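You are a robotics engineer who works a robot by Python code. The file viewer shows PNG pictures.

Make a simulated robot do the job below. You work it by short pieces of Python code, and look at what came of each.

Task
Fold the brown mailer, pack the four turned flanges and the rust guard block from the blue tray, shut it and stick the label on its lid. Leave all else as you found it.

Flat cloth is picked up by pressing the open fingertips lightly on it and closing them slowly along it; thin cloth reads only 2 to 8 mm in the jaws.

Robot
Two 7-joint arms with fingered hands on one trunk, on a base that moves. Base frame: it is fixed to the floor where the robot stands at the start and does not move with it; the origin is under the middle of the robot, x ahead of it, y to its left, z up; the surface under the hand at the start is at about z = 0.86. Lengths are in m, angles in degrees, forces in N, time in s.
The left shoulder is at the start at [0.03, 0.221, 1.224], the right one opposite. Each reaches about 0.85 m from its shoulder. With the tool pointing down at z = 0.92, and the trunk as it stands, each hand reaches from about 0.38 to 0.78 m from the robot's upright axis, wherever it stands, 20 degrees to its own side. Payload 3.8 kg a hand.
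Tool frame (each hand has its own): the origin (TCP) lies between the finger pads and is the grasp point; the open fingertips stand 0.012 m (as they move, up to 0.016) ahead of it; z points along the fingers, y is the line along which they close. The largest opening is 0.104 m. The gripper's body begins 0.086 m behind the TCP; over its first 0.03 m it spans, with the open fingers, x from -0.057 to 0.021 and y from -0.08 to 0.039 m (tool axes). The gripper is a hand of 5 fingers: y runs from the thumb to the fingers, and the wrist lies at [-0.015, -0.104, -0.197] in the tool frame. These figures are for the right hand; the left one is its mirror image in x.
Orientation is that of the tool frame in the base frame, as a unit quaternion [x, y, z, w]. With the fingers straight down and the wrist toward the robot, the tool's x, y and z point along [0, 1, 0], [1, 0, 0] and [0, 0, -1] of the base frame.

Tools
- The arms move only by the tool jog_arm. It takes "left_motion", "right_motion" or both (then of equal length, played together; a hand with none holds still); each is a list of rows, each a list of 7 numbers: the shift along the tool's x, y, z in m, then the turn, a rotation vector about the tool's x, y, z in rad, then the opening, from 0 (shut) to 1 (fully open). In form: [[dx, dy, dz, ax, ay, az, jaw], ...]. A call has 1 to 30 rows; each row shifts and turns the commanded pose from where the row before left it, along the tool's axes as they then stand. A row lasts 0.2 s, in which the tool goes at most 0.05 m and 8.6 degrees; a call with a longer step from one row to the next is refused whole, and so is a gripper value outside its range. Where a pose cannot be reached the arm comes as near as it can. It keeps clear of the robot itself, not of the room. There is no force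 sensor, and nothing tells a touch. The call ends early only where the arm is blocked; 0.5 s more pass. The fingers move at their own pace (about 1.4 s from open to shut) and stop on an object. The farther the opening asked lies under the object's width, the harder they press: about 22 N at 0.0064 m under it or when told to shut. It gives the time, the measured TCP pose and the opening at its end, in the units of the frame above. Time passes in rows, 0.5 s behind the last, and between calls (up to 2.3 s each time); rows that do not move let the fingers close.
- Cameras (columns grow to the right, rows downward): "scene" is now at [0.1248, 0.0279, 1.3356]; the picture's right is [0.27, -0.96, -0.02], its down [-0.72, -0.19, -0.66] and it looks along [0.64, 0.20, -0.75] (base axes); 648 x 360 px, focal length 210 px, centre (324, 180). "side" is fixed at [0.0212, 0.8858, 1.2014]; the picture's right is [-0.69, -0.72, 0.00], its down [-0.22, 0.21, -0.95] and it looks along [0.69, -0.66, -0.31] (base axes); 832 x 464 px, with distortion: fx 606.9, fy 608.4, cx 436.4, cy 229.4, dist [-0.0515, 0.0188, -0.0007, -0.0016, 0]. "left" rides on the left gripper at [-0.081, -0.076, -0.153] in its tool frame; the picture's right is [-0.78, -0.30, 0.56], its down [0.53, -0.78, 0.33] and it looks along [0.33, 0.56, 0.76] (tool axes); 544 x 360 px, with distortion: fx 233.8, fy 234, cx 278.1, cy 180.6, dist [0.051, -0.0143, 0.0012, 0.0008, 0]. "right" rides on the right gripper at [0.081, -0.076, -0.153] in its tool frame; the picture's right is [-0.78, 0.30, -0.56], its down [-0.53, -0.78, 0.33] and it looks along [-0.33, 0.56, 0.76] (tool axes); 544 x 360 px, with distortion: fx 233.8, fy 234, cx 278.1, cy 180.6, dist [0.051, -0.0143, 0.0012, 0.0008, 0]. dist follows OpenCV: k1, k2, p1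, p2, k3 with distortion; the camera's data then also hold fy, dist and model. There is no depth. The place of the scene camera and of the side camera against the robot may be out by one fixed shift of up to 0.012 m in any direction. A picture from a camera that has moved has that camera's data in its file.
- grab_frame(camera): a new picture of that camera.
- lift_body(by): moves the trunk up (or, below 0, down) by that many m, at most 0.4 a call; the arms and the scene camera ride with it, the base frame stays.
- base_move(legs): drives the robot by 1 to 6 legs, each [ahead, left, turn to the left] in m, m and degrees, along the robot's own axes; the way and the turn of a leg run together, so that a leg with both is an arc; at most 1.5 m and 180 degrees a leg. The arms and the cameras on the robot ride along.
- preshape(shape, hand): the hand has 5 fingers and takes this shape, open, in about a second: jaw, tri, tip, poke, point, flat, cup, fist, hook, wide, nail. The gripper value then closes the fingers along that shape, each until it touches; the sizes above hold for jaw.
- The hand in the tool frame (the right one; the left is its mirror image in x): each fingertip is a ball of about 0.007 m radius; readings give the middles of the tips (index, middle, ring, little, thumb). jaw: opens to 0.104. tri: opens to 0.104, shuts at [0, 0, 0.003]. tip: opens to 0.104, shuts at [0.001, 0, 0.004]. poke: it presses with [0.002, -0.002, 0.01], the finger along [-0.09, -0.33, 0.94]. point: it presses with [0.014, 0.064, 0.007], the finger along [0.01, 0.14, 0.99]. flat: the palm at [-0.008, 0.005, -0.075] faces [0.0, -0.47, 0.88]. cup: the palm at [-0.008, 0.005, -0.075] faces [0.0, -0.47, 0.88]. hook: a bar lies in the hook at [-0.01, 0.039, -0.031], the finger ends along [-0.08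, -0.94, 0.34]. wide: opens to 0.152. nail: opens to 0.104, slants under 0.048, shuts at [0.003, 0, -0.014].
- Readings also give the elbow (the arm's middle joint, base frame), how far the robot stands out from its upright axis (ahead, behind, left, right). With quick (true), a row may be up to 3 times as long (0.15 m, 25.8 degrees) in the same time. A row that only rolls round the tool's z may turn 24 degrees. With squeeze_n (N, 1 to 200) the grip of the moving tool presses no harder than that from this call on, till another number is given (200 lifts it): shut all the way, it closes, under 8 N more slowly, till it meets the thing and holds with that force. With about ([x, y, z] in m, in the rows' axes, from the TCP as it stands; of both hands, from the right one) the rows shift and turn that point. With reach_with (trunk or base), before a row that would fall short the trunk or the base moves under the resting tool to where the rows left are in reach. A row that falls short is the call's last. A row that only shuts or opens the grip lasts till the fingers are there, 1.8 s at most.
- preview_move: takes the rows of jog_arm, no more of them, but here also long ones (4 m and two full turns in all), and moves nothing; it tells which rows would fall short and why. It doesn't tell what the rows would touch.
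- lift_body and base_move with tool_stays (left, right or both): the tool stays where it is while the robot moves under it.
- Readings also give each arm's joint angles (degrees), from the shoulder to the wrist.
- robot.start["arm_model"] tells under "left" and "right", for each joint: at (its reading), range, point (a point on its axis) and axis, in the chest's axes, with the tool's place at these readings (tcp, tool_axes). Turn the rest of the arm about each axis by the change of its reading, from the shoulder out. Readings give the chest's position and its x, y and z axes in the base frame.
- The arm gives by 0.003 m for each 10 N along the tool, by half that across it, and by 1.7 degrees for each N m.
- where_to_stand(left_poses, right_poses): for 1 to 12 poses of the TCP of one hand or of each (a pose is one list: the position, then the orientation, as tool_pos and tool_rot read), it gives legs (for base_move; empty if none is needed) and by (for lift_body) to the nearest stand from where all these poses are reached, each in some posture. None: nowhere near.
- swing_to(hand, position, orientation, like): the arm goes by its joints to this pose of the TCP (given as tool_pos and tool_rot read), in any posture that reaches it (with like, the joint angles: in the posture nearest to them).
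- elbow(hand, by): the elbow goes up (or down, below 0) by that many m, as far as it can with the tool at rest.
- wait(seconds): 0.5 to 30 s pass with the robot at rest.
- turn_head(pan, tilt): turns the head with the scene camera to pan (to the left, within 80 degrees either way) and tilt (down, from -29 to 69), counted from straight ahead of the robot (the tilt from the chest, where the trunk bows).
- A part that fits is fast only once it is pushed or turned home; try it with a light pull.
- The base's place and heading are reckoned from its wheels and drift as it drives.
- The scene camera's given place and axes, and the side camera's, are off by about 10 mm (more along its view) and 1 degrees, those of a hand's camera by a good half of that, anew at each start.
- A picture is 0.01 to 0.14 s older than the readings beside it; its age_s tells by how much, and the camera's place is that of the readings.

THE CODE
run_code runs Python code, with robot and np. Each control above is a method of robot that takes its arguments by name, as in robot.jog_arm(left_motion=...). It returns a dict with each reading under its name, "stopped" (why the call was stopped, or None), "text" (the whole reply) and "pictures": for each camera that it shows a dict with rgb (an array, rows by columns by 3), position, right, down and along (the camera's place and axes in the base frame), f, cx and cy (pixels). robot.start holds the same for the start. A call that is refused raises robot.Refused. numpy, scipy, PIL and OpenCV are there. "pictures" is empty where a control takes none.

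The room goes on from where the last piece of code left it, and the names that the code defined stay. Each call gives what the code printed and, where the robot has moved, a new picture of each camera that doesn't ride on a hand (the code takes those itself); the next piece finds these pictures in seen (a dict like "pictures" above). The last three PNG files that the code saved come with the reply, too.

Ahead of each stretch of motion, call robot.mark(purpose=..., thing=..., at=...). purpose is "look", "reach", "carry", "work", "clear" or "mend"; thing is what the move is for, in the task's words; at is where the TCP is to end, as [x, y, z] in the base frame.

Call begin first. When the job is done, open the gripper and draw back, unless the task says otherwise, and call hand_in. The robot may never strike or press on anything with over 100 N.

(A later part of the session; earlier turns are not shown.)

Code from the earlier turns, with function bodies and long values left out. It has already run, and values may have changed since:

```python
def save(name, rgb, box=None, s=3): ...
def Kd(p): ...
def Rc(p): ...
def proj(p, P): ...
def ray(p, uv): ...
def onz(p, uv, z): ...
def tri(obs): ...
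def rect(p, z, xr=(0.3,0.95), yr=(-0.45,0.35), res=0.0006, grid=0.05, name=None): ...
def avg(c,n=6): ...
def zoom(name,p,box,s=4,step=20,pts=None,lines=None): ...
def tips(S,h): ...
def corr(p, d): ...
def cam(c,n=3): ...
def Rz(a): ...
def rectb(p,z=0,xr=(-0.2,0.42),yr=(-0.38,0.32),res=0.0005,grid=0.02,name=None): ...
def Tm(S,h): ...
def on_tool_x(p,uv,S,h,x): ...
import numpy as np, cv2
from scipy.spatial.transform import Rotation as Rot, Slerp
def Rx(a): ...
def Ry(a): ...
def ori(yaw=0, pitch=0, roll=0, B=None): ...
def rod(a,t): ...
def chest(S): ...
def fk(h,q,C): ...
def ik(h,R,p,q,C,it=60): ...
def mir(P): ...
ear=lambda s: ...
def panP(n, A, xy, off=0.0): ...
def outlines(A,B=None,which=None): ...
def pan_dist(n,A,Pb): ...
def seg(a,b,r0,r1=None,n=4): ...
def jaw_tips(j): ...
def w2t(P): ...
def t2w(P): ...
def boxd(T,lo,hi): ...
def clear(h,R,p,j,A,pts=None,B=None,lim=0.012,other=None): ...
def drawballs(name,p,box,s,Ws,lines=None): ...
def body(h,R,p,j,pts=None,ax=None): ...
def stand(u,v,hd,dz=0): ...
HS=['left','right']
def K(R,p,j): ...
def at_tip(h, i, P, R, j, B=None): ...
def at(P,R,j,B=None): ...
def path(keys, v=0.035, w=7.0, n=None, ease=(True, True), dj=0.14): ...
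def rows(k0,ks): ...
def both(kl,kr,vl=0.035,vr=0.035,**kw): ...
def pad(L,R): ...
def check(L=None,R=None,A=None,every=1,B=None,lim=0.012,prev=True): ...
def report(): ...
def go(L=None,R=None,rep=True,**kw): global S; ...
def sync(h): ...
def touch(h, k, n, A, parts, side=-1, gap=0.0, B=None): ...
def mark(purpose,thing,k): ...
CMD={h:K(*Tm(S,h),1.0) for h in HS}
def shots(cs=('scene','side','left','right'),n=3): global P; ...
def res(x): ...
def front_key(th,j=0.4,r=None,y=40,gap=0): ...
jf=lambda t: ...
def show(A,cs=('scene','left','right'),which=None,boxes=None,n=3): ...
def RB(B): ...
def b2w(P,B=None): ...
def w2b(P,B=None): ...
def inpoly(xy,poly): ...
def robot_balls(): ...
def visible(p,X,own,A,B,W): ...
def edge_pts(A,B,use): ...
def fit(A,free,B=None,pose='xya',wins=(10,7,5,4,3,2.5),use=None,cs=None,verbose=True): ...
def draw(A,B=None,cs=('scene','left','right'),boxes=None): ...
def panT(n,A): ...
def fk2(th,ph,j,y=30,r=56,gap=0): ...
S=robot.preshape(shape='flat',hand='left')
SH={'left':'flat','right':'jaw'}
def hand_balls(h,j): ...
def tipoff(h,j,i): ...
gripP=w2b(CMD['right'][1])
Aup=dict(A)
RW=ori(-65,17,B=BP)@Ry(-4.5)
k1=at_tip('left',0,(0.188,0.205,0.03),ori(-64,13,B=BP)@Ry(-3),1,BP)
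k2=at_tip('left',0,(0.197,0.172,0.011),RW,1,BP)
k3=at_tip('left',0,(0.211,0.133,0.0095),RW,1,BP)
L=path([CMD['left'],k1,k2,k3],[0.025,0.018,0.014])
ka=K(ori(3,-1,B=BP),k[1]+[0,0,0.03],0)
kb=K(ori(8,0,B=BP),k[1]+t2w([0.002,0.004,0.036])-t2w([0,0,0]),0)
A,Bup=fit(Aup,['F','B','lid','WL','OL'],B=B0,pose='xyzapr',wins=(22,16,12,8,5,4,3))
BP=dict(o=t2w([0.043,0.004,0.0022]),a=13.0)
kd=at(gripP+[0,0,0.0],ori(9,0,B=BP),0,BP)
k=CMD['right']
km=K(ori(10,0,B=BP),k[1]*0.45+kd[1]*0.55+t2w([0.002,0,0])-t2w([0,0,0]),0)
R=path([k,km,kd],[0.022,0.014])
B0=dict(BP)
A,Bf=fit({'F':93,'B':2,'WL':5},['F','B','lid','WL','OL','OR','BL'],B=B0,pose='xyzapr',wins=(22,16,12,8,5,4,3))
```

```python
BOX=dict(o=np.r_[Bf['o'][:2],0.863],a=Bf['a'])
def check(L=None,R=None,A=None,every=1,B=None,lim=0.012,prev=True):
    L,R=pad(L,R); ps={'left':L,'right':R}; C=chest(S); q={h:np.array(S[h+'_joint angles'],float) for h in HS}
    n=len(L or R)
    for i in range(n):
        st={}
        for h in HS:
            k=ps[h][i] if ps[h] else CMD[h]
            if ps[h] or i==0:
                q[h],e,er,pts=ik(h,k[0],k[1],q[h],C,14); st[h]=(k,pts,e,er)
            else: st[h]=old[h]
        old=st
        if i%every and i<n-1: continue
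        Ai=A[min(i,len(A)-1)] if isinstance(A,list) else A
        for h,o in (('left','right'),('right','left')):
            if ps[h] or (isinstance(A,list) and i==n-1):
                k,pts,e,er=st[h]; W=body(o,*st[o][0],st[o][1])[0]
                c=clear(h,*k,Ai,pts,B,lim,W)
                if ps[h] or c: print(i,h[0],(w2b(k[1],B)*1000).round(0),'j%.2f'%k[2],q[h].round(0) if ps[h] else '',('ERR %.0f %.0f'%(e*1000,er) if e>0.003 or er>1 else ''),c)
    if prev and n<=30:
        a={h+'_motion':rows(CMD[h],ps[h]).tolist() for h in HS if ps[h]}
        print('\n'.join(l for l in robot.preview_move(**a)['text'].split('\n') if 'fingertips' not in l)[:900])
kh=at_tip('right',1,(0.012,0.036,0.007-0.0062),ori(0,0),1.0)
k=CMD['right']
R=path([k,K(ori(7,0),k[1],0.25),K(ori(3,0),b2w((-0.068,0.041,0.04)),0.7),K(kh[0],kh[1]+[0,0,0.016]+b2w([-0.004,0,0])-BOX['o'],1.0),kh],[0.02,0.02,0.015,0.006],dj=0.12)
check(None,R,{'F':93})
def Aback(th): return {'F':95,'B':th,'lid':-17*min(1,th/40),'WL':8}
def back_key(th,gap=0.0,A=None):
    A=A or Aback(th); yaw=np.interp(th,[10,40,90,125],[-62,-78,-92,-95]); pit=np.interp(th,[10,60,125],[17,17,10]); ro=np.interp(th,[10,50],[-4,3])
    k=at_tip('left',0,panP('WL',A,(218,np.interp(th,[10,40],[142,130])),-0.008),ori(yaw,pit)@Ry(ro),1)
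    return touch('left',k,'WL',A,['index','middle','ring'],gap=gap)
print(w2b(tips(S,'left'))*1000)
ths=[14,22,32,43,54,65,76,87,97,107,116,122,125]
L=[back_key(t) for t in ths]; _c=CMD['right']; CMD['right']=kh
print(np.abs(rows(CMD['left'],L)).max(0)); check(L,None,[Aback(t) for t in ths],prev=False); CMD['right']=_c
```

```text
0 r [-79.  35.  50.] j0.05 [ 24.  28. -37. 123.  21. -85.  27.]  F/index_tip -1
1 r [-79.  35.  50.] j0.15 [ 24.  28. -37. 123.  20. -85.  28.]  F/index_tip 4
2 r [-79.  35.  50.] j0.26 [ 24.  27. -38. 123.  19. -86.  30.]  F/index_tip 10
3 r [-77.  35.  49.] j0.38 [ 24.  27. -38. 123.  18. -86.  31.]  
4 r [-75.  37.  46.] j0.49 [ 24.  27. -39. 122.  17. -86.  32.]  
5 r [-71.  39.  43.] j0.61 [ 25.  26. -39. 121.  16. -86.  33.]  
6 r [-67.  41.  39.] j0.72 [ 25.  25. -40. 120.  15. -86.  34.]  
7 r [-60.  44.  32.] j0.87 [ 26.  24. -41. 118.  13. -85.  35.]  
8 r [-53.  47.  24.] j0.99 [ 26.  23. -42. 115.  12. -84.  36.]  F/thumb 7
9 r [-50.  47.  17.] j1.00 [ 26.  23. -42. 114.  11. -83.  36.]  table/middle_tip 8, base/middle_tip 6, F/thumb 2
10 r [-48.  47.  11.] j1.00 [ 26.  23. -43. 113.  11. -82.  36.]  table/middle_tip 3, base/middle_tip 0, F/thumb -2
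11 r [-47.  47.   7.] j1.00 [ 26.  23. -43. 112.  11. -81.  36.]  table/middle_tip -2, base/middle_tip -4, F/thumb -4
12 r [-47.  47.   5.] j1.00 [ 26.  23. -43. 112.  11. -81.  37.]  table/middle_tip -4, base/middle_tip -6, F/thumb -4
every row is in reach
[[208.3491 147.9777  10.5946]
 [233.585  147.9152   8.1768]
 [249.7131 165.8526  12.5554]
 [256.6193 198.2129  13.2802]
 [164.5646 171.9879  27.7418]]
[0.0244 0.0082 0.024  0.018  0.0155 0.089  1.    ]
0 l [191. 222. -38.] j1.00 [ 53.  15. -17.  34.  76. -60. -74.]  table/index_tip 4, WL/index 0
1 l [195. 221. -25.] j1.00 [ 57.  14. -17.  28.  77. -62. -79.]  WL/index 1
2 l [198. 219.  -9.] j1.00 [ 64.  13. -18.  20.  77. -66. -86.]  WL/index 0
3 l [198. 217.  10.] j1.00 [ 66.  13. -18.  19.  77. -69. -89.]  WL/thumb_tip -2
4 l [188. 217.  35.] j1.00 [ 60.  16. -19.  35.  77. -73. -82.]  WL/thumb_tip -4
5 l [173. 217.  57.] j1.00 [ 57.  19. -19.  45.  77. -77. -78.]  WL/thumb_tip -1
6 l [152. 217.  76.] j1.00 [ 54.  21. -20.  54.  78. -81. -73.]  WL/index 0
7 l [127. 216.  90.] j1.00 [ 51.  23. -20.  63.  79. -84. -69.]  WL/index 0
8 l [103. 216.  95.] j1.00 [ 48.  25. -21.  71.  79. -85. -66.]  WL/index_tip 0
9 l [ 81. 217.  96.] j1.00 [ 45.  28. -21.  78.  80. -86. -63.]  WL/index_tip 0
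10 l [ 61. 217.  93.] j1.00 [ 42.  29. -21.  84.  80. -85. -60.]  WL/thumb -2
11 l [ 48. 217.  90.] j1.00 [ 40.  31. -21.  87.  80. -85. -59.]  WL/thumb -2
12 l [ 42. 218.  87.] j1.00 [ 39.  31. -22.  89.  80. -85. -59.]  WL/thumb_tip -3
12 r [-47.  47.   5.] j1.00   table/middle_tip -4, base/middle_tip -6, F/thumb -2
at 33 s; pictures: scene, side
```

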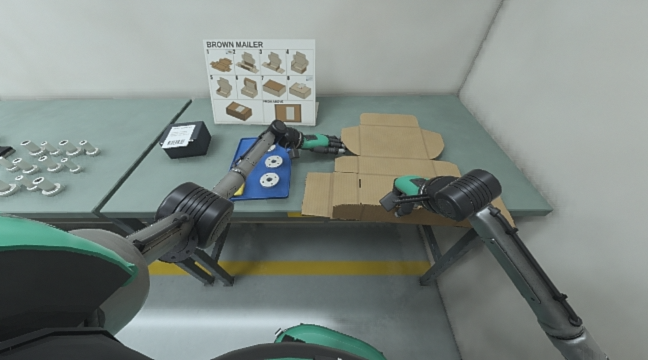

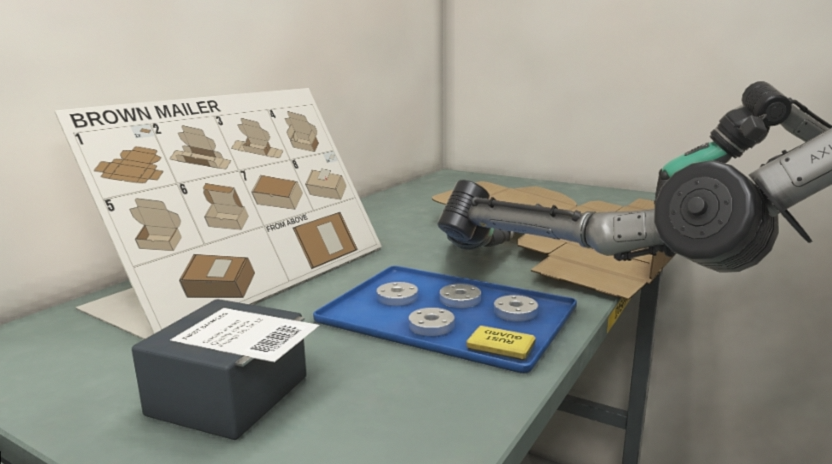

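```python
kh=at_tip('right',1,(0.009,0.036,0.007-0.0062),ori(0,0),1.0)
k=CMD['right']
R=path([k,K(ori(8,0),k[1],0.35),K(ori(3,0),b2w((-0.072,0.041,0.042)),0.85),K(kh[0],kh[1]+[0,0,0.02]+b2w([-0.007,0,0])-BOX['o'],1.0),K(kh[0],kh[1]+[0,0,0.008],1.0),kh],[0.02,0.02,0.01,0.006,0.004],dj=0.12)
mark('reach','brown mailer: hold the base',kh); go(None,R)
print(w2b(tips(S,'right'))*1000); print(w2b(tips(S,'left'))*1000)
shots(); A,Bf=fit({'F':95,'B':9,'WL':6},['F','B','lid','WL'],pose='xyzapr',wins=(12,8,5,4,3))
draw(A,Bf,cs=('scene','right','left'))
```

```text
left box [176.3 225.5 -36.5] off cmd (box axes, mm) [-2.8 -0.2  1. ] 0.2 deg w 0.0 [46.3, 17.6, -17.1, 45.8, 74.2, -58.8, -65.5] elbow [-0.12  0.45  0.17]
right box [-48.7  46.5  11.5] off cmd (box axes, mm) [ 1.3 -0.5  7. ] 1.0 deg w 0.0992 [23.6, 21.6, -41.1, 113.7, 9.1, -81.1, 35.0] elbow [-0.38 -0.12  0.11]
t 36.4 stopped None chest [-0.0106, -0.0006, 1.2271] [0.0024, -0.0018, -0.0]
[[   8.0894   52.1549    9.48  ]
 [  12.6864   35.9553    9.8426]
 [  11.8517   19.253    12.0116]
 [   5.3546    4.4343   29.3875]
 [-109.1164   46.8351    8.8614]]
[[207.7852 147.6469  10.665 ]
 [233.1875 147.7385  10.9919]
 [248.7369 166.0391  12.0701]
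 [256.6614 198.4379  13.6387]
 [163.6175 172.0128  27.4826]]
fit table [49.   0.8  2.6] a 9.0 p 0.0 r 0.1 F=92.1(0.4) B=5.7(0.3) lid=3.9(0.3) WL=14.5(1.0) n [551, 133, 264, 358] med 0.58
at 36 s; pictures: scene, side, a.png, b.png, c.png
```

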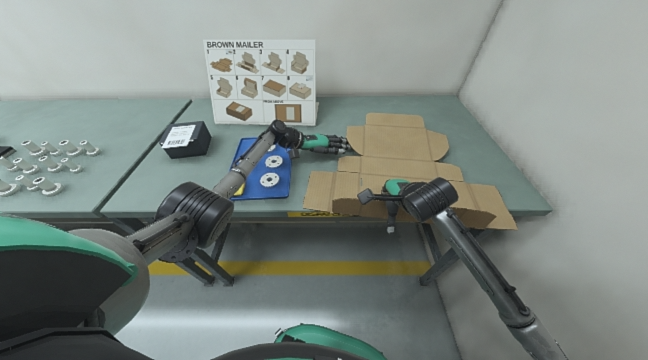

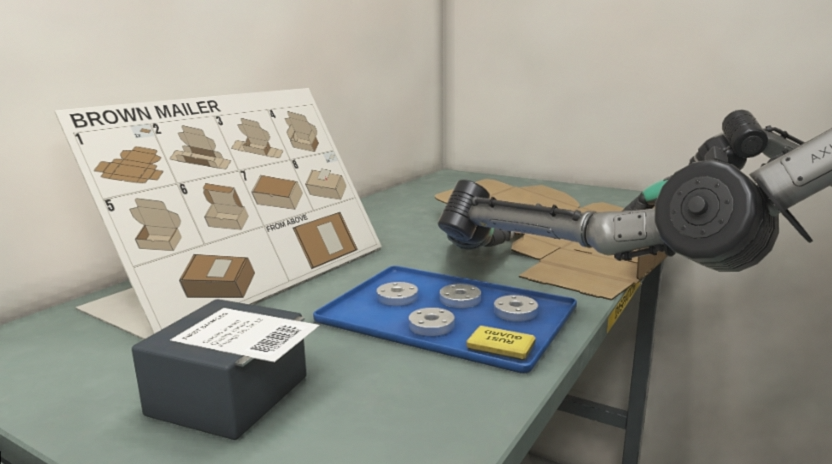

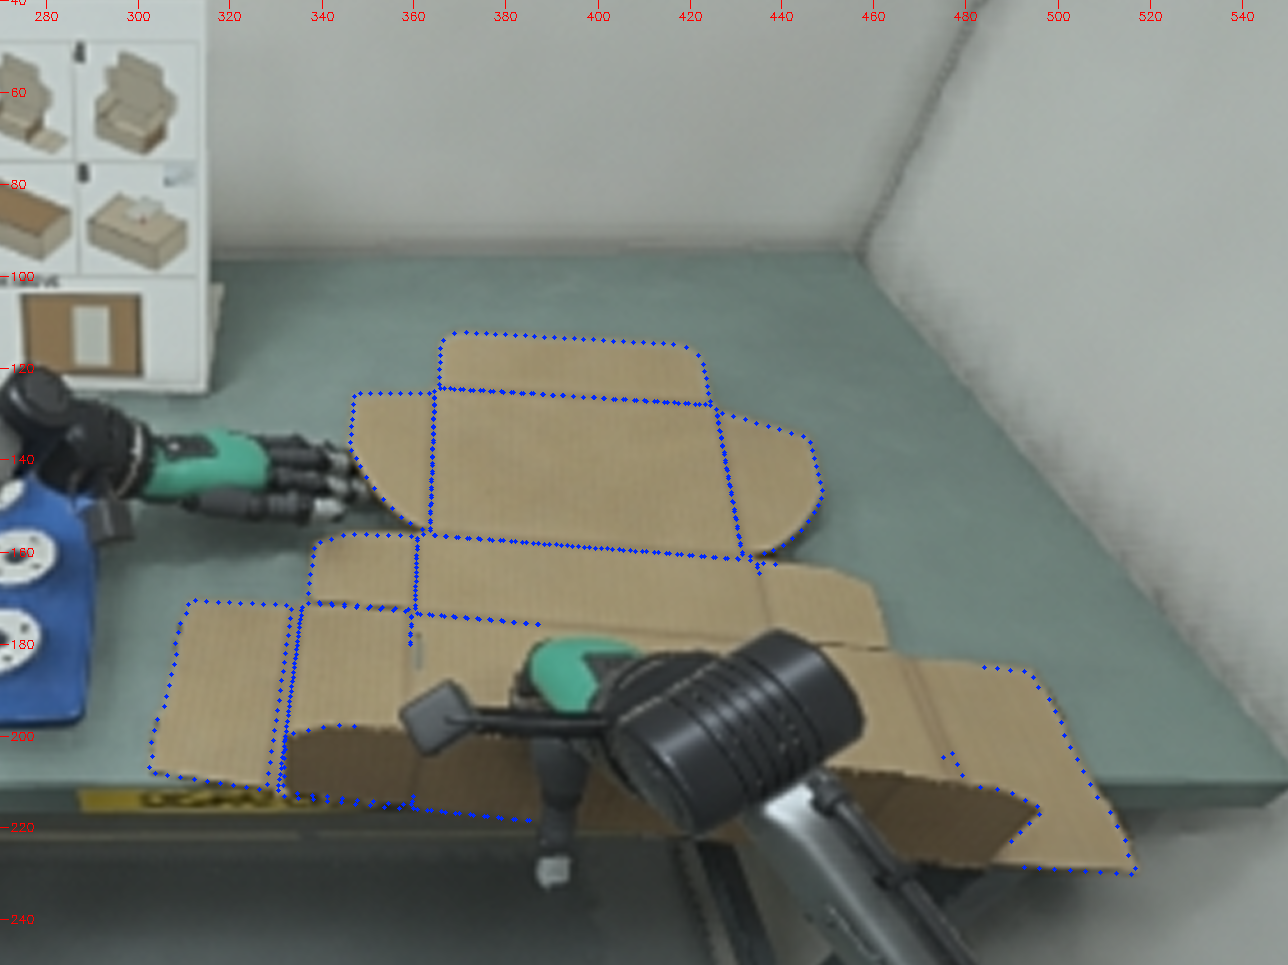

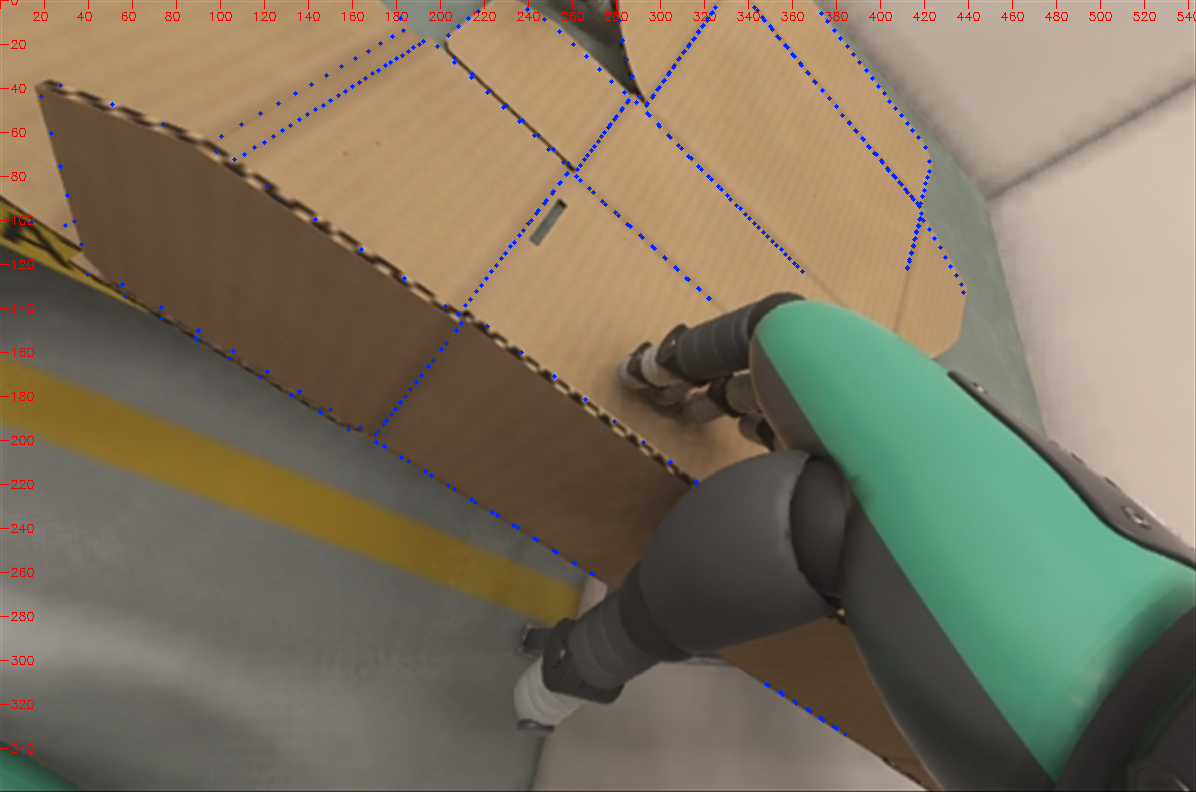

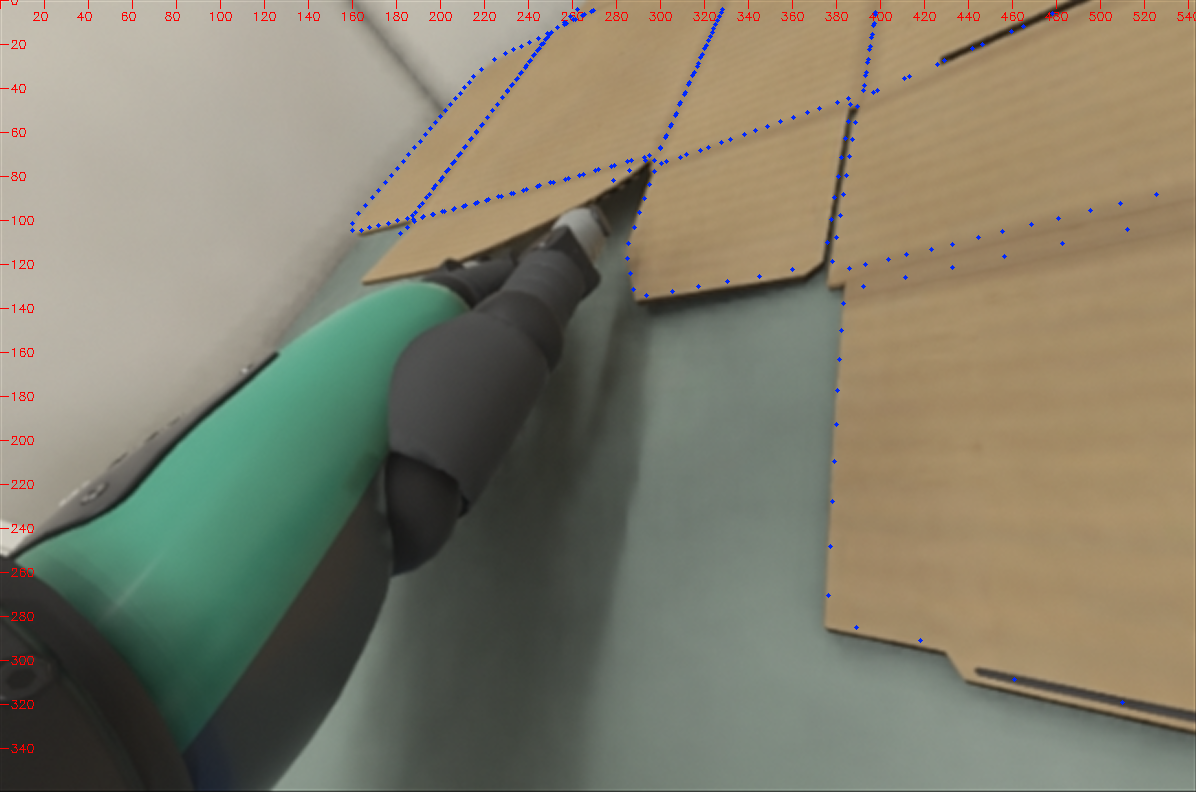

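```python
BOX=dict(o=np.r_[Bf['o'][:2],0.863],a=Bf['a'])
print(w2b(tips(S,'left'))*1000)
def Aback(th): return {'F':92,'B':th,'lid':14*min(1,th/38),'WL':12}
def back_key(th,gap=0.0,A=None,xf=202,yf=126):
    A=A or Aback(th); yaw=np.interp(th,[10,40,90,125],[-60,-74,-90,-95]); pit=np.interp(th,[10,60,125],[17,17,10])
    k=at_tip('left',0,panP('WL',A,(xf,yf),-0.008),ori(yaw,pit)@Ry(-4),1)
    return touch('left',k,'WL',A,['index','middle','ring'],gap=gap)
kin=at_tip('left',0,(0.201,0.132,0.0095),ori(-59,17)@Ry(-4.5),1)
ths=[12,20,30,42]
L=path([CMD['left'],kin]+[back_key(t) for t in ths],[0.01,0.01,0.015,0.02,0.02])
check(L,None,[Aback(t) for t in np.interp(np.arange(len(L)),[0,4,len(L)-1],[6,7,42])])
check([back_key(t) for t in (60,90,120)],None,[Aback(t) for t in (60,90,120)],prev=False,lim=0.03)
```

```text
[[193.2708 161.191   10.665 ]
 [218.6297 162.6777  10.9919]
 [233.1504 181.8048  12.0701]
 [239.2833 214.59    13.6387]
 [147.8314 183.094   27.4826]]
0 l [159. 230. -37.] j1.00 [ 47.  17. -17.  45.  74. -58. -66.]  table/index_tip 5, BL/thumb_tip 12, WL/middle 0
1 l [160. 219. -37.] j1.00 [ 47.  16. -18.  44.  74. -58. -65.]  table/index_tip 5, BL/thumb_tip 11, WL/middle -4
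2 l [163. 210. -37.] j1.00 [ 49.  15. -18.  42.  74. -57. -66.]  table/index_tip 5, BL/thumb_tip 11, WL/middle -8
3 l [170. 208. -37.] j1.00 [ 52.  13. -18.  35.  75. -57. -70.]  table/index_tip 5, WL/middle -8
4 l [175. 209. -30.] j1.00 [ 58.  12. -18.  26.  76. -60. -77.]  lid/middle_tip 10, WL/index -8
5 l [175. 210. -11.] j1.00 [ 61.  12. -18.  24.  77. -64. -79.]  lid/middle_tip 11, WL/middle -8
6 l [173. 212.   9.] j1.00 [ 64.  12. -18.  22.  77. -68. -80.]  lid/index_tip 11, WL/index -9
7 l [167. 212.  25.] j1.00 [ 64.  13. -19.  26.  77. -72. -79.]  lid/index_tip 11, WL/index -9
8 l [162. 212.  33.] j1.00 [ 63.  14. -19.  29.  77. -74. -78.]  WL/index 0
8 r [-59.  47.   5.] j1.00   table/middle_tip -4, base/middle_tip -6, F/thumb 4
every row is in reach
0 l [131. 211.  61.] j1.00 [ 56.  18. -20.  46.  79. -80. -71.]  lid/index_tip 9, WL/index 0
1 l [ 83. 213.  79.] j1.00 [ 52.  22. -22.  60.  81. -89. -68.]  lid/index_tip 9, WL/thumb_tip -5
2 l [ 29. 214.  64.] j1.00 [ 43.  26. -23.  76.  81. -90. -63.]  lid/index_tip 9, WL/index_tip -0
2 r [-59.  47.   5.] j1.00   table/middle_tip -4, base/middle_tip -6, F/thumb 4, lid/palm 19, T/wrist6 -10
at 36 s; pictures: scene, side
```

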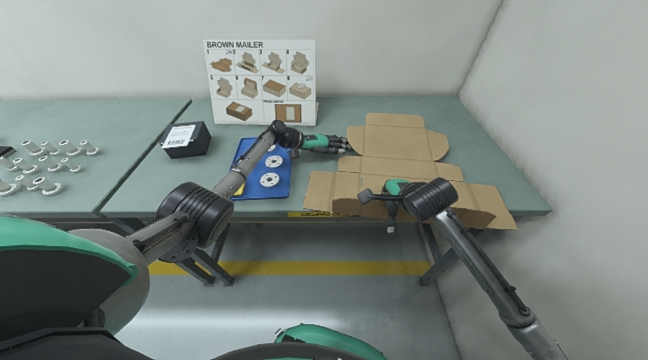

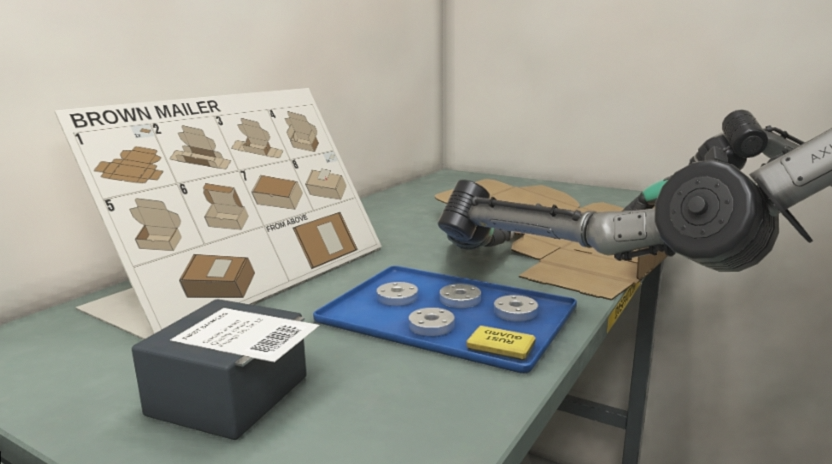

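```python
mark('work','brown mailer: back wall',back_key(120)); go(L,None)
print(S['left_fingertips'])
shots(); A,Bf=fit(Aback(36),['B','lid','WL'],pose='xyzapr',wins=(22,16,12,8,5,4,3))
draw(A,Bf,cs=('scene','right','side'))
```

```text
left box [162.2 210.9  33. ] off cmd (box axes, mm) [ 0.  -1.1 -0.1] 0.6 deg w 0.0 [61.6, 13.8, -18.2, 31.5, 75.7, -73.7, -76.4] elbow [-0.08  0.42  0.23]
right box [-55.6  45.1  13.5] off cmd (box axes, mm) [ 3.  -1.5  9. ] 2.0 deg w 0.0986 [23.5, 21.8, -41.0, 114.3, 8.3, -80.8, 35.3] elbow [-0.38 -0.12  0.11]
t 38.7 stopped None chest [-0.0104, -0.0009, 1.227] [0.0024, -0.0018, -0.0]
[[-0.0106, 0.0921, -0.0193], [0.0116, 0.1055, -0.0189], [0.0332, 0.0973, -0.0239], [0.0534, 0.0746, -0.034], [-0.0405, 0.0576, -0.0465]]
fit table [42.4 -2.7  7. ] a 2.5 p -4.1 r 1.1 B=25.4(0.4) lid=0.4(0.6) WL=35.0(0.9) n [532, 388, 157, 143] med 0.59
at 40 s; pictures: scene, side, a.png, b.png, c.png
```

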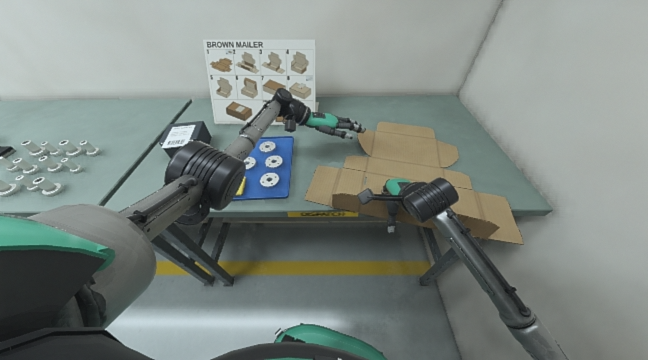

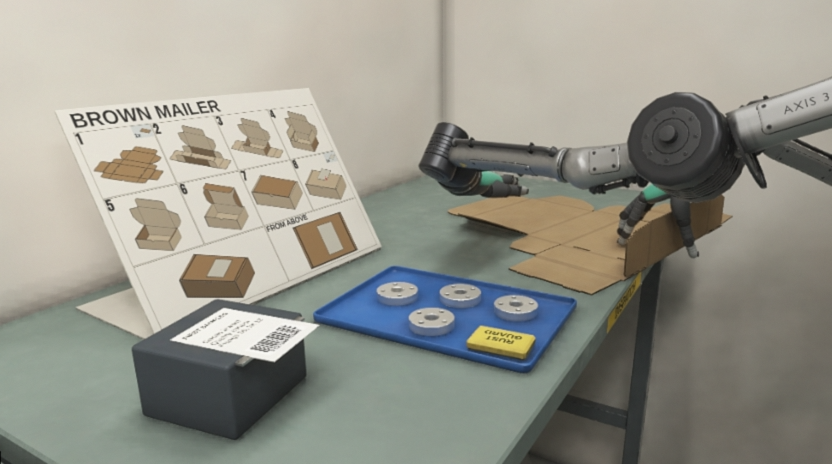

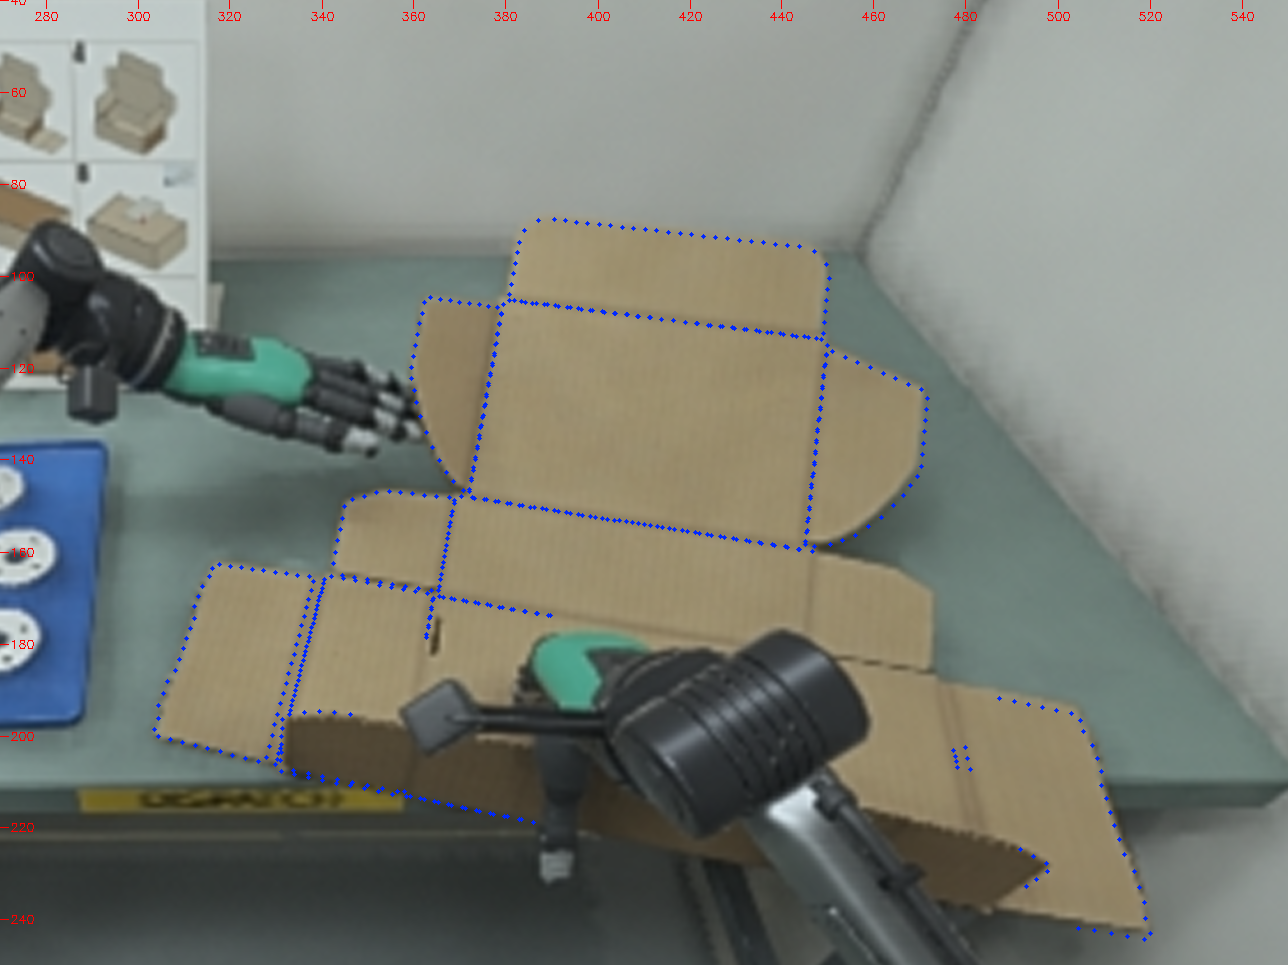

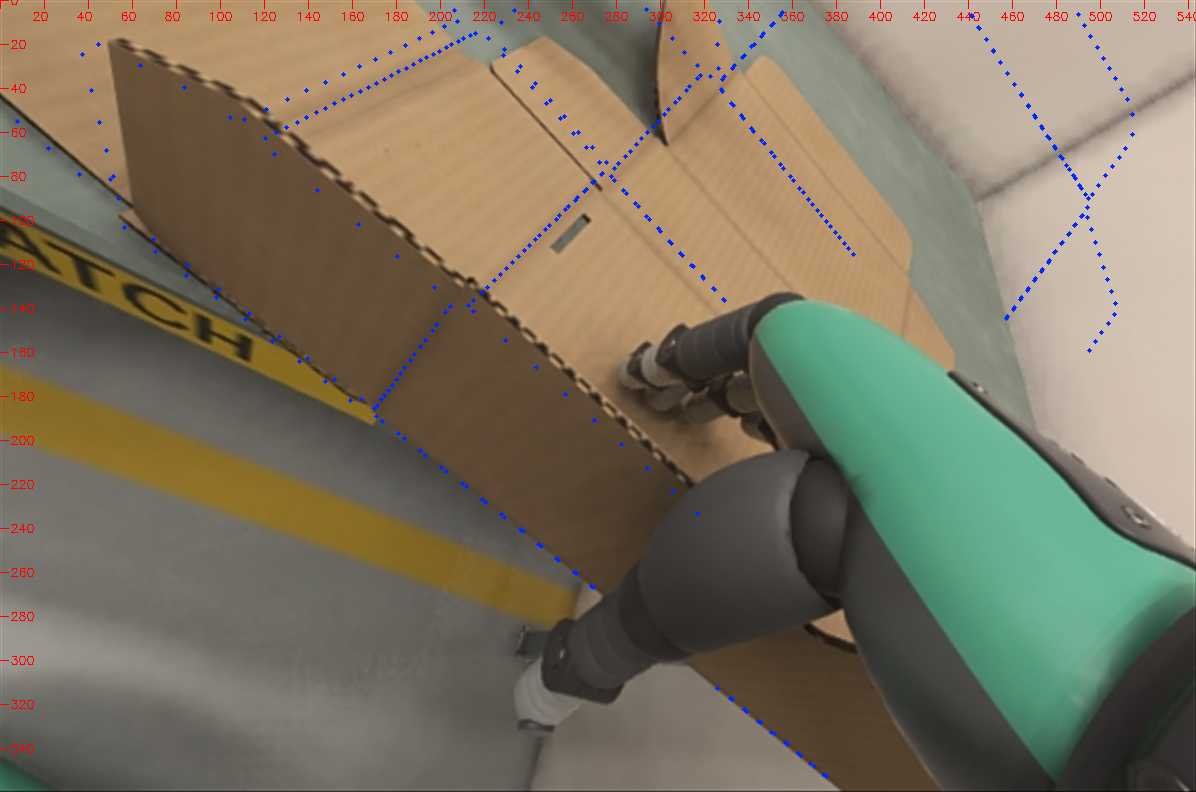

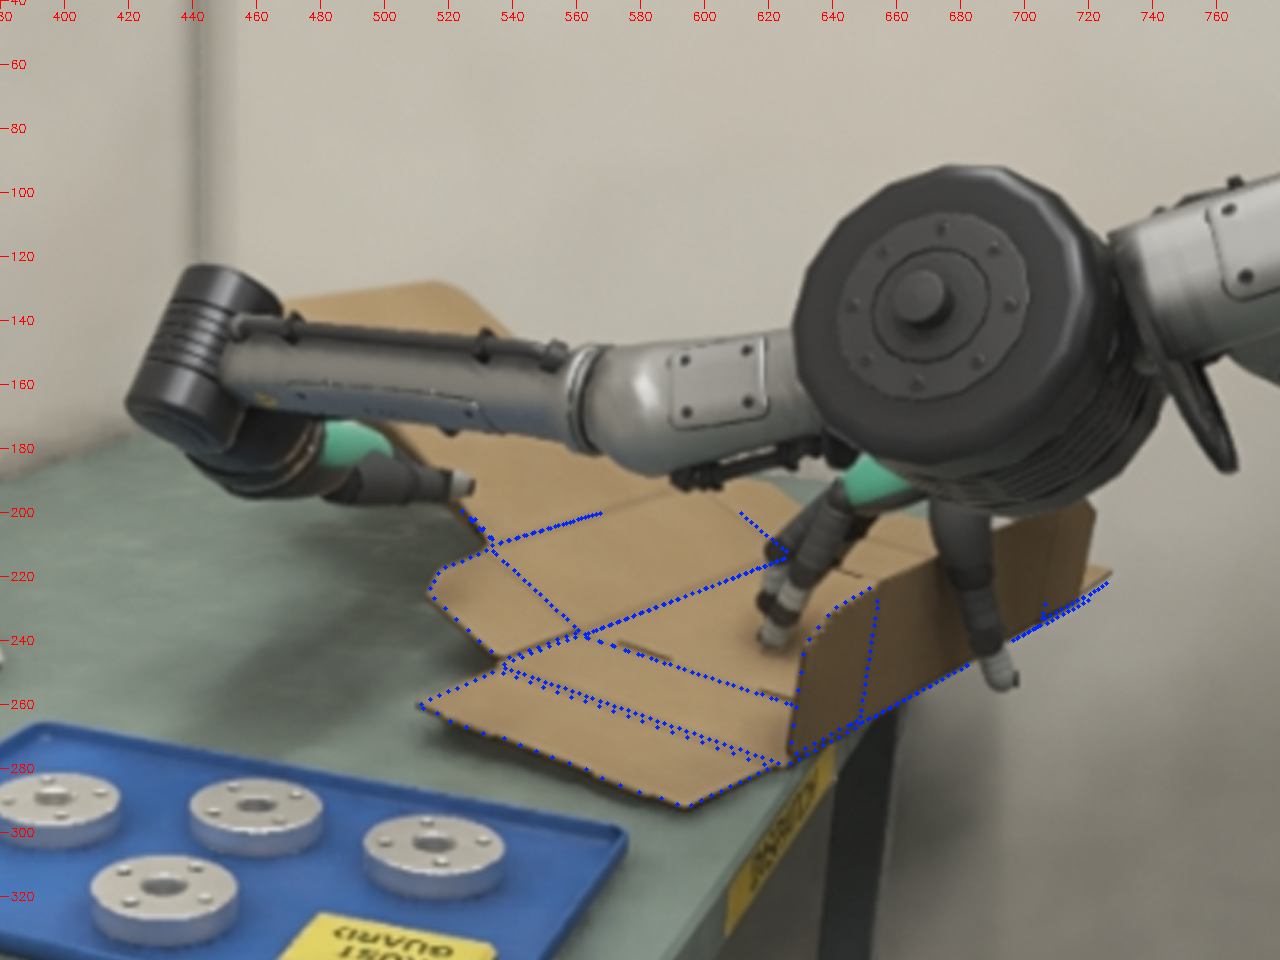

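```python
shots(); B0=dict(o=np.r_[Bf['o'][:2],0.863],a=2.5)
A,Bf=fit({'F':92,'B':5,'WL':20},['F','B','lid','WL','T'],B=B0,pose='xyzapr',wins=(22,16,12,8,5,4,3))
draw(A,Bf,cs=('scene','left','side'))
print(w2t(b2w(panP('WL',A,[(181,153),(200,167),(222,178.5),(280,178.5),(200,112),(300,112)]),Bf))*1000); print(w2t(b2w(panP('BL',A,[(85,195),(137,195),(152,120)]),Bf))*1000); print(w2t(tips(S,'left'))*1000)
```

```text
fit table [40.8 -4.8  3.3] a 1.9 p 0.2 r 0.2 F=91.8(0.4) B=0.8(0.2) lid=1.2(0.2) WL=21.8(0.3) T=-2.2(0.3) n [498, 546, 371, 378] med 0.48
[[252.3454  96.6673  19.4759]
 [273.7642 104.6715  25.3211]
 [297.5553 109.6895  30.3267]
 [353.7785  95.5642  32.179 ]
 [261.975   55.048    4.7414]
 [358.9116  30.6942   7.9348]]
[[170.6944 163.5911   2.6868]
 [221.1253 150.9256   3.2434]
 [217.4073  74.5308   3.108 ]]
[[239.1247 107.4546  80.8077]
 [263.0412  97.6391  82.861 ]
 [283.3028 109.7711  83.901 ]
 [300.1569 136.9357  85.734 ]
 [205.0726 144.0775  98.7888]]
at 40 s; pictures: a.png, b.png, c.png
```

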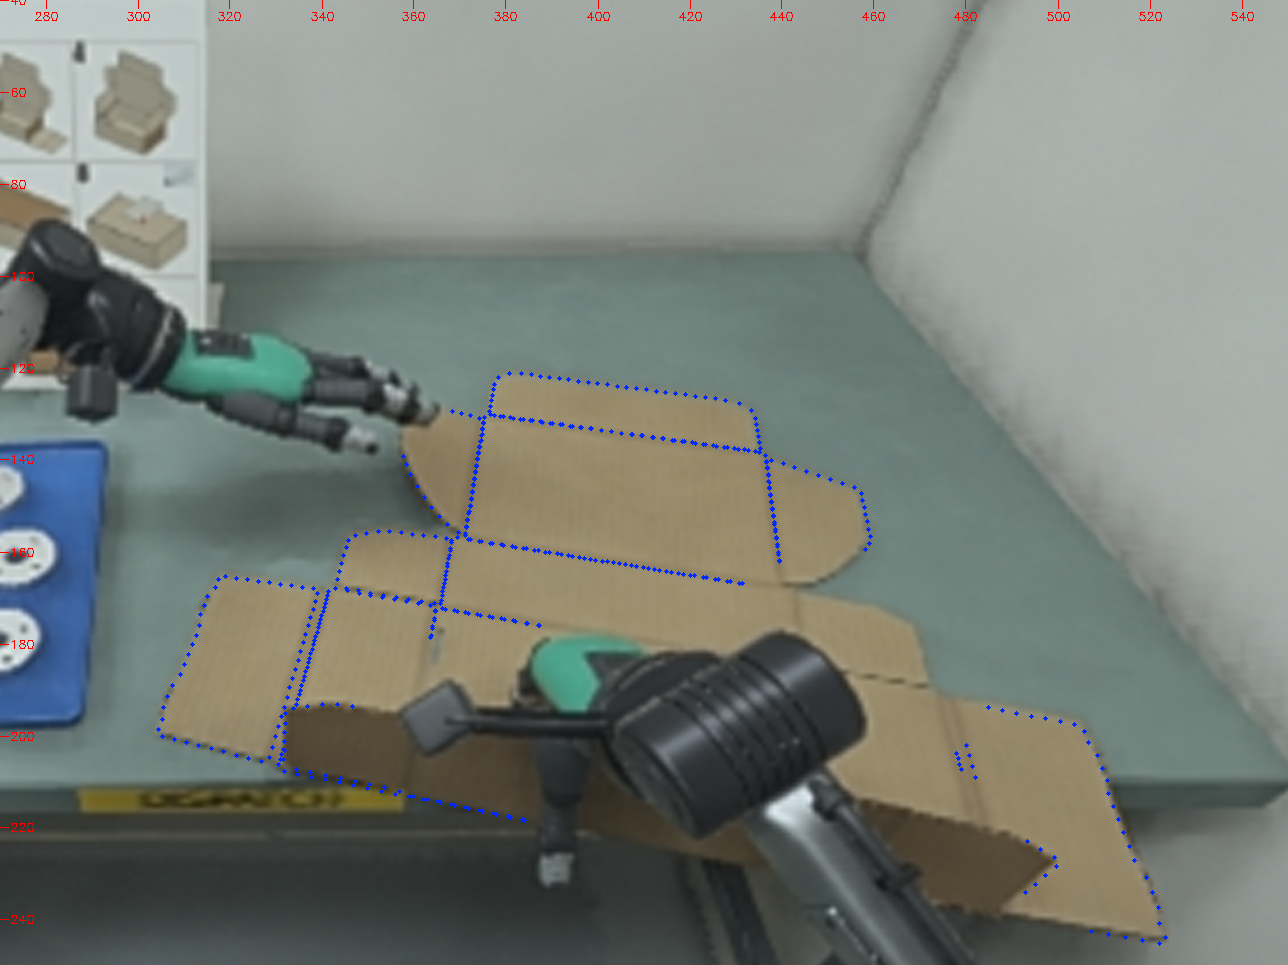

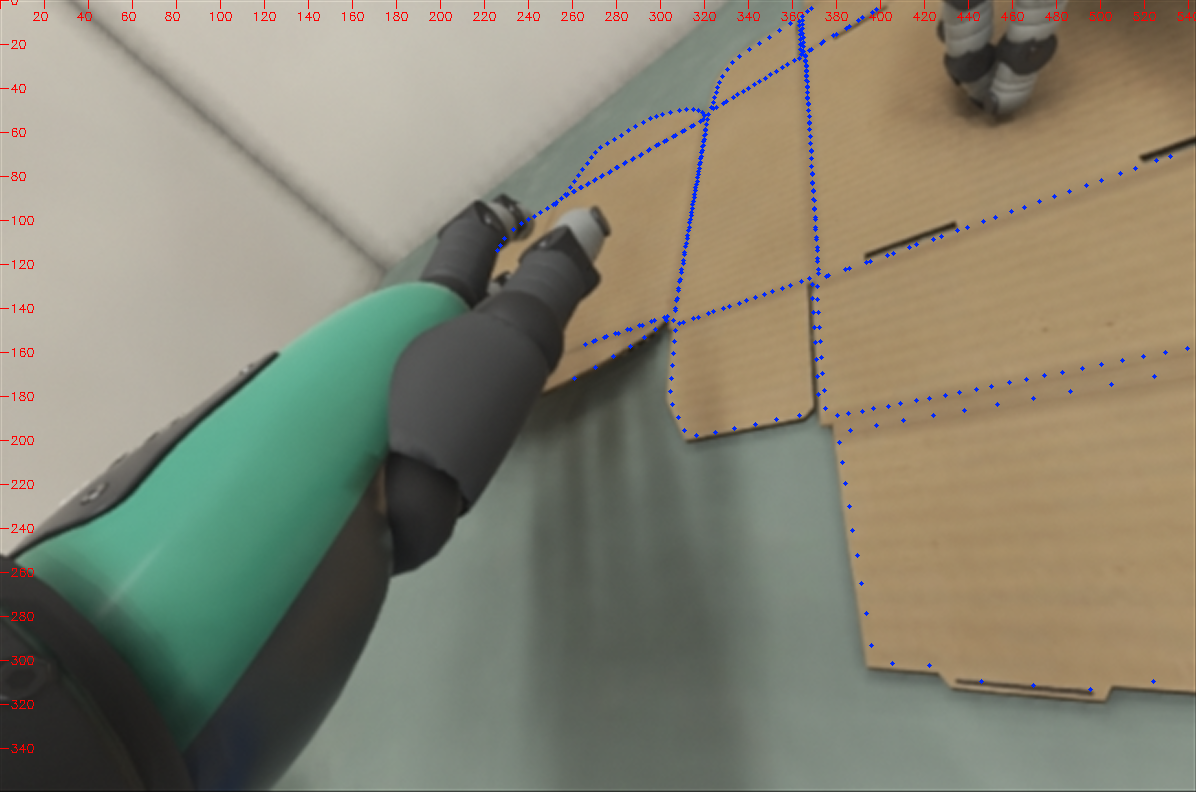

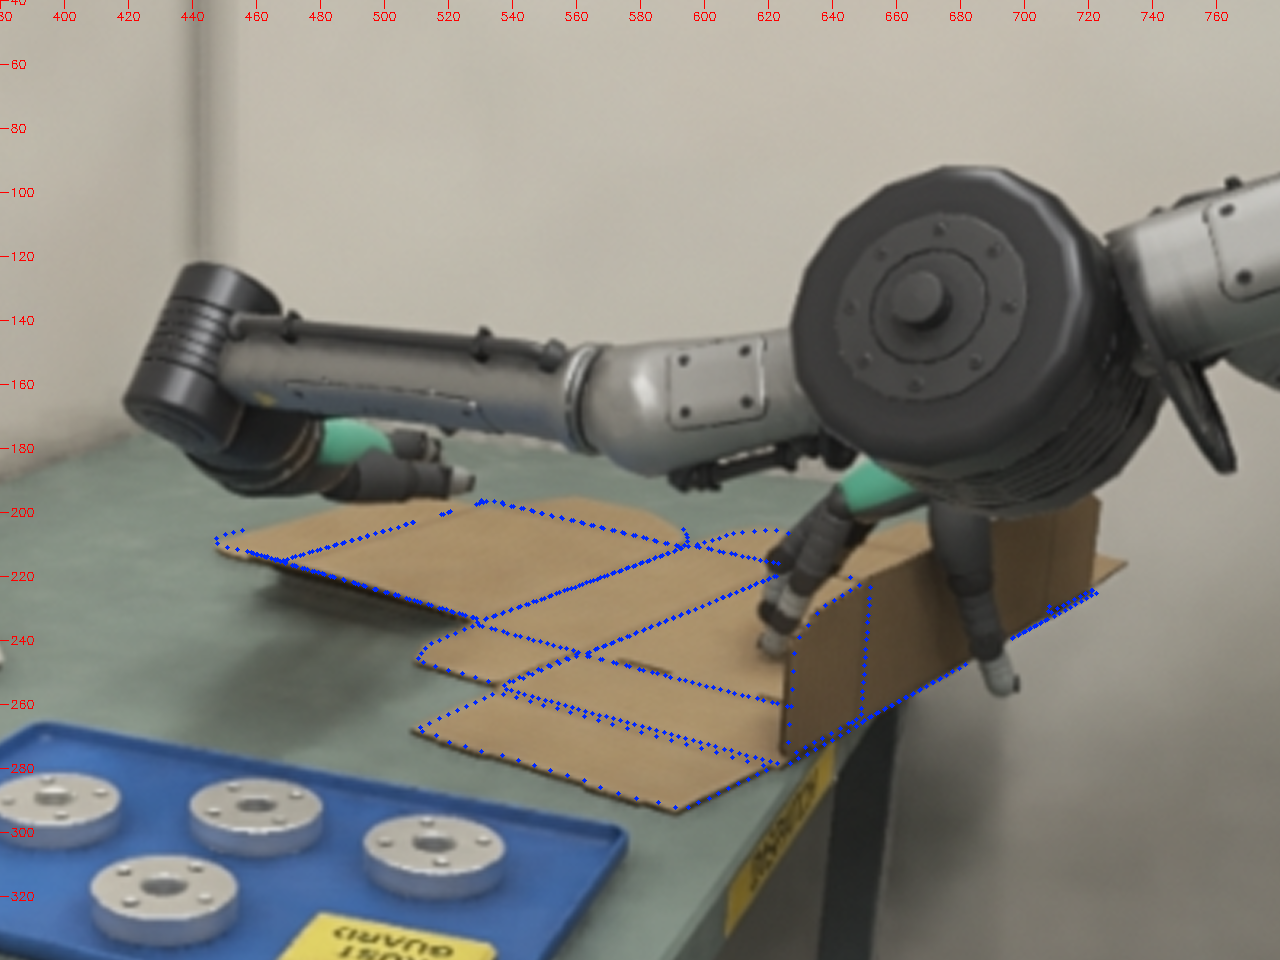

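```python
BOX=dict(o=np.r_[Bf['o'][:2],0.863],a=Bf['a']); A={'F':92,'WL':22}
def oz(z,y,B=None):
    z=np.array(z,float); z/=np.linalg.norm(z); y=np.array(y,float); y-=z*(y@z); y/=np.linalg.norm(y)
    return Rz((B or BOX)['a'])@np.c_[np.cross(y,z),y,z]
BP=dict(o=t2w([0.075,0.0,0.0022]),a=28.0)
SH['left']='jaw'
def Lcup(roll,skew=10,down=5,B=None):
    # left hand from the left, fingers behind the lid; roll 0: pads up, 90: pads toward the robot
    return Rz((B or BOX)['a'])@Rz(skew)@Rx(down)@Ry(-roll)@np.c_[[-1,0,0],[0,0,-1],[0,-1,0]]
print(Lcup(0,B=dict(a=0)),Lcup(90,B=dict(a=0)))
Bup=dict(o=BP['o']+[0,0,0.098],a=28,p=17)
Aup={'F':86,'B':2,'lid':1,'WL':22}
print(w2b(b2w(panP('lid',Aup,[(205,97),(240,97)]),Bup),BP), w2b(b2w(panP('WL',Aup,[(222,178)]),Bup),BP))
k=CMD['left']; kst=at_tip('left',2,(0.19,0.225,0.06),Lcup(5,12,8,BP),0.4,BP)
hax=k[0]@np.array([0,0.602,0.798])
for sg in (1,-1):
    mid=[K(Rot.from_rotvec(hax*sg*np.radians(a)).as_matrix()@k[0],k[1]+(kst[1]-k[1])*f+[0,0,0.02],0.5) for a,f in ((60,0.6),(120,0.95))]
    print('sign',sg); check(path([k]+mid+[kst],w=8),None,A,every=5)
```

```text
[[-0.9848 -0.0151  0.173 ]
 [-0.1736  0.0858 -0.9811]
 [ 0.     -0.9962 -0.0872]] [[-0.0151  0.9848  0.173 ]
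 [ 0.0858  0.1736 -0.9811]
 [-0.9962 -0.     -0.0872]]
[[0.1971 0.097  0.0421]
 [0.2311 0.097  0.0336]] [[0.2197 0.1732 0.0621]]
sign 1
0 l [141. 241.  37.] j0.96 [ 61.  15. -18.  33.  76. -75. -79.]  
5 l [135. 270.  75.] j0.57 [  52.   23.  -18.   56.   79.  -78. -106.]  
10 l [130. 291.  97.] j0.50 [  47.   29.  -18.   66.   84.  -79. -138.]  
15 l [127. 306. 108.] j0.50 [  44.   43.  -30.   73.   98.  -70. -172.] ERR 22 6 
20 l [126. 310. 102.] j0.46 [  73.   61.  -80.   93.   88.  -41. -172.] ERR 15 16 
24 l [126. 311.  91.] j0.40 [ 115.   48. -147.   94.   82.   -1. -172.] ERR 20 10 
left hand would fall short: row 16, 17, 18, 19, 20, 21, 22, 23, 24, 25 (row 16: joint 7 at its end (1 is at the shoulder); short by 0.002 m and 6.0 degrees; another posture of the arm reaches the last pose; with reach_with the robot looks for a place from which the rows are in reach)
sign -1
0 l [141. 241.  37.] j0.96 [ 63.  14. -18.  29.  76. -75. -75.]  
5 l [135. 269.  75.] j0.57 [ 70.  16. -17.  20.  76. -78. -42.]  
10 l [130. 291.  96.] j0.50 [ 74.  18. -16.  11.  76. -81. -11.]  
15 l [127. 306. 108.] j0.50 [ 78.  19. -16.   2.  76. -83.  21.] ERR 5 1 
20 l [126. 310. 104.] j0.47 [ 77.  19. -16.   2.  74. -79.  54.] ERR 36 7 
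25 l [126. 311.  91.] j0.40 [ 77.  17. -16.   2.  68. -74.  89.] ERR 68 13 
every row is in reach
at 40 s; pictures: scene, side
```

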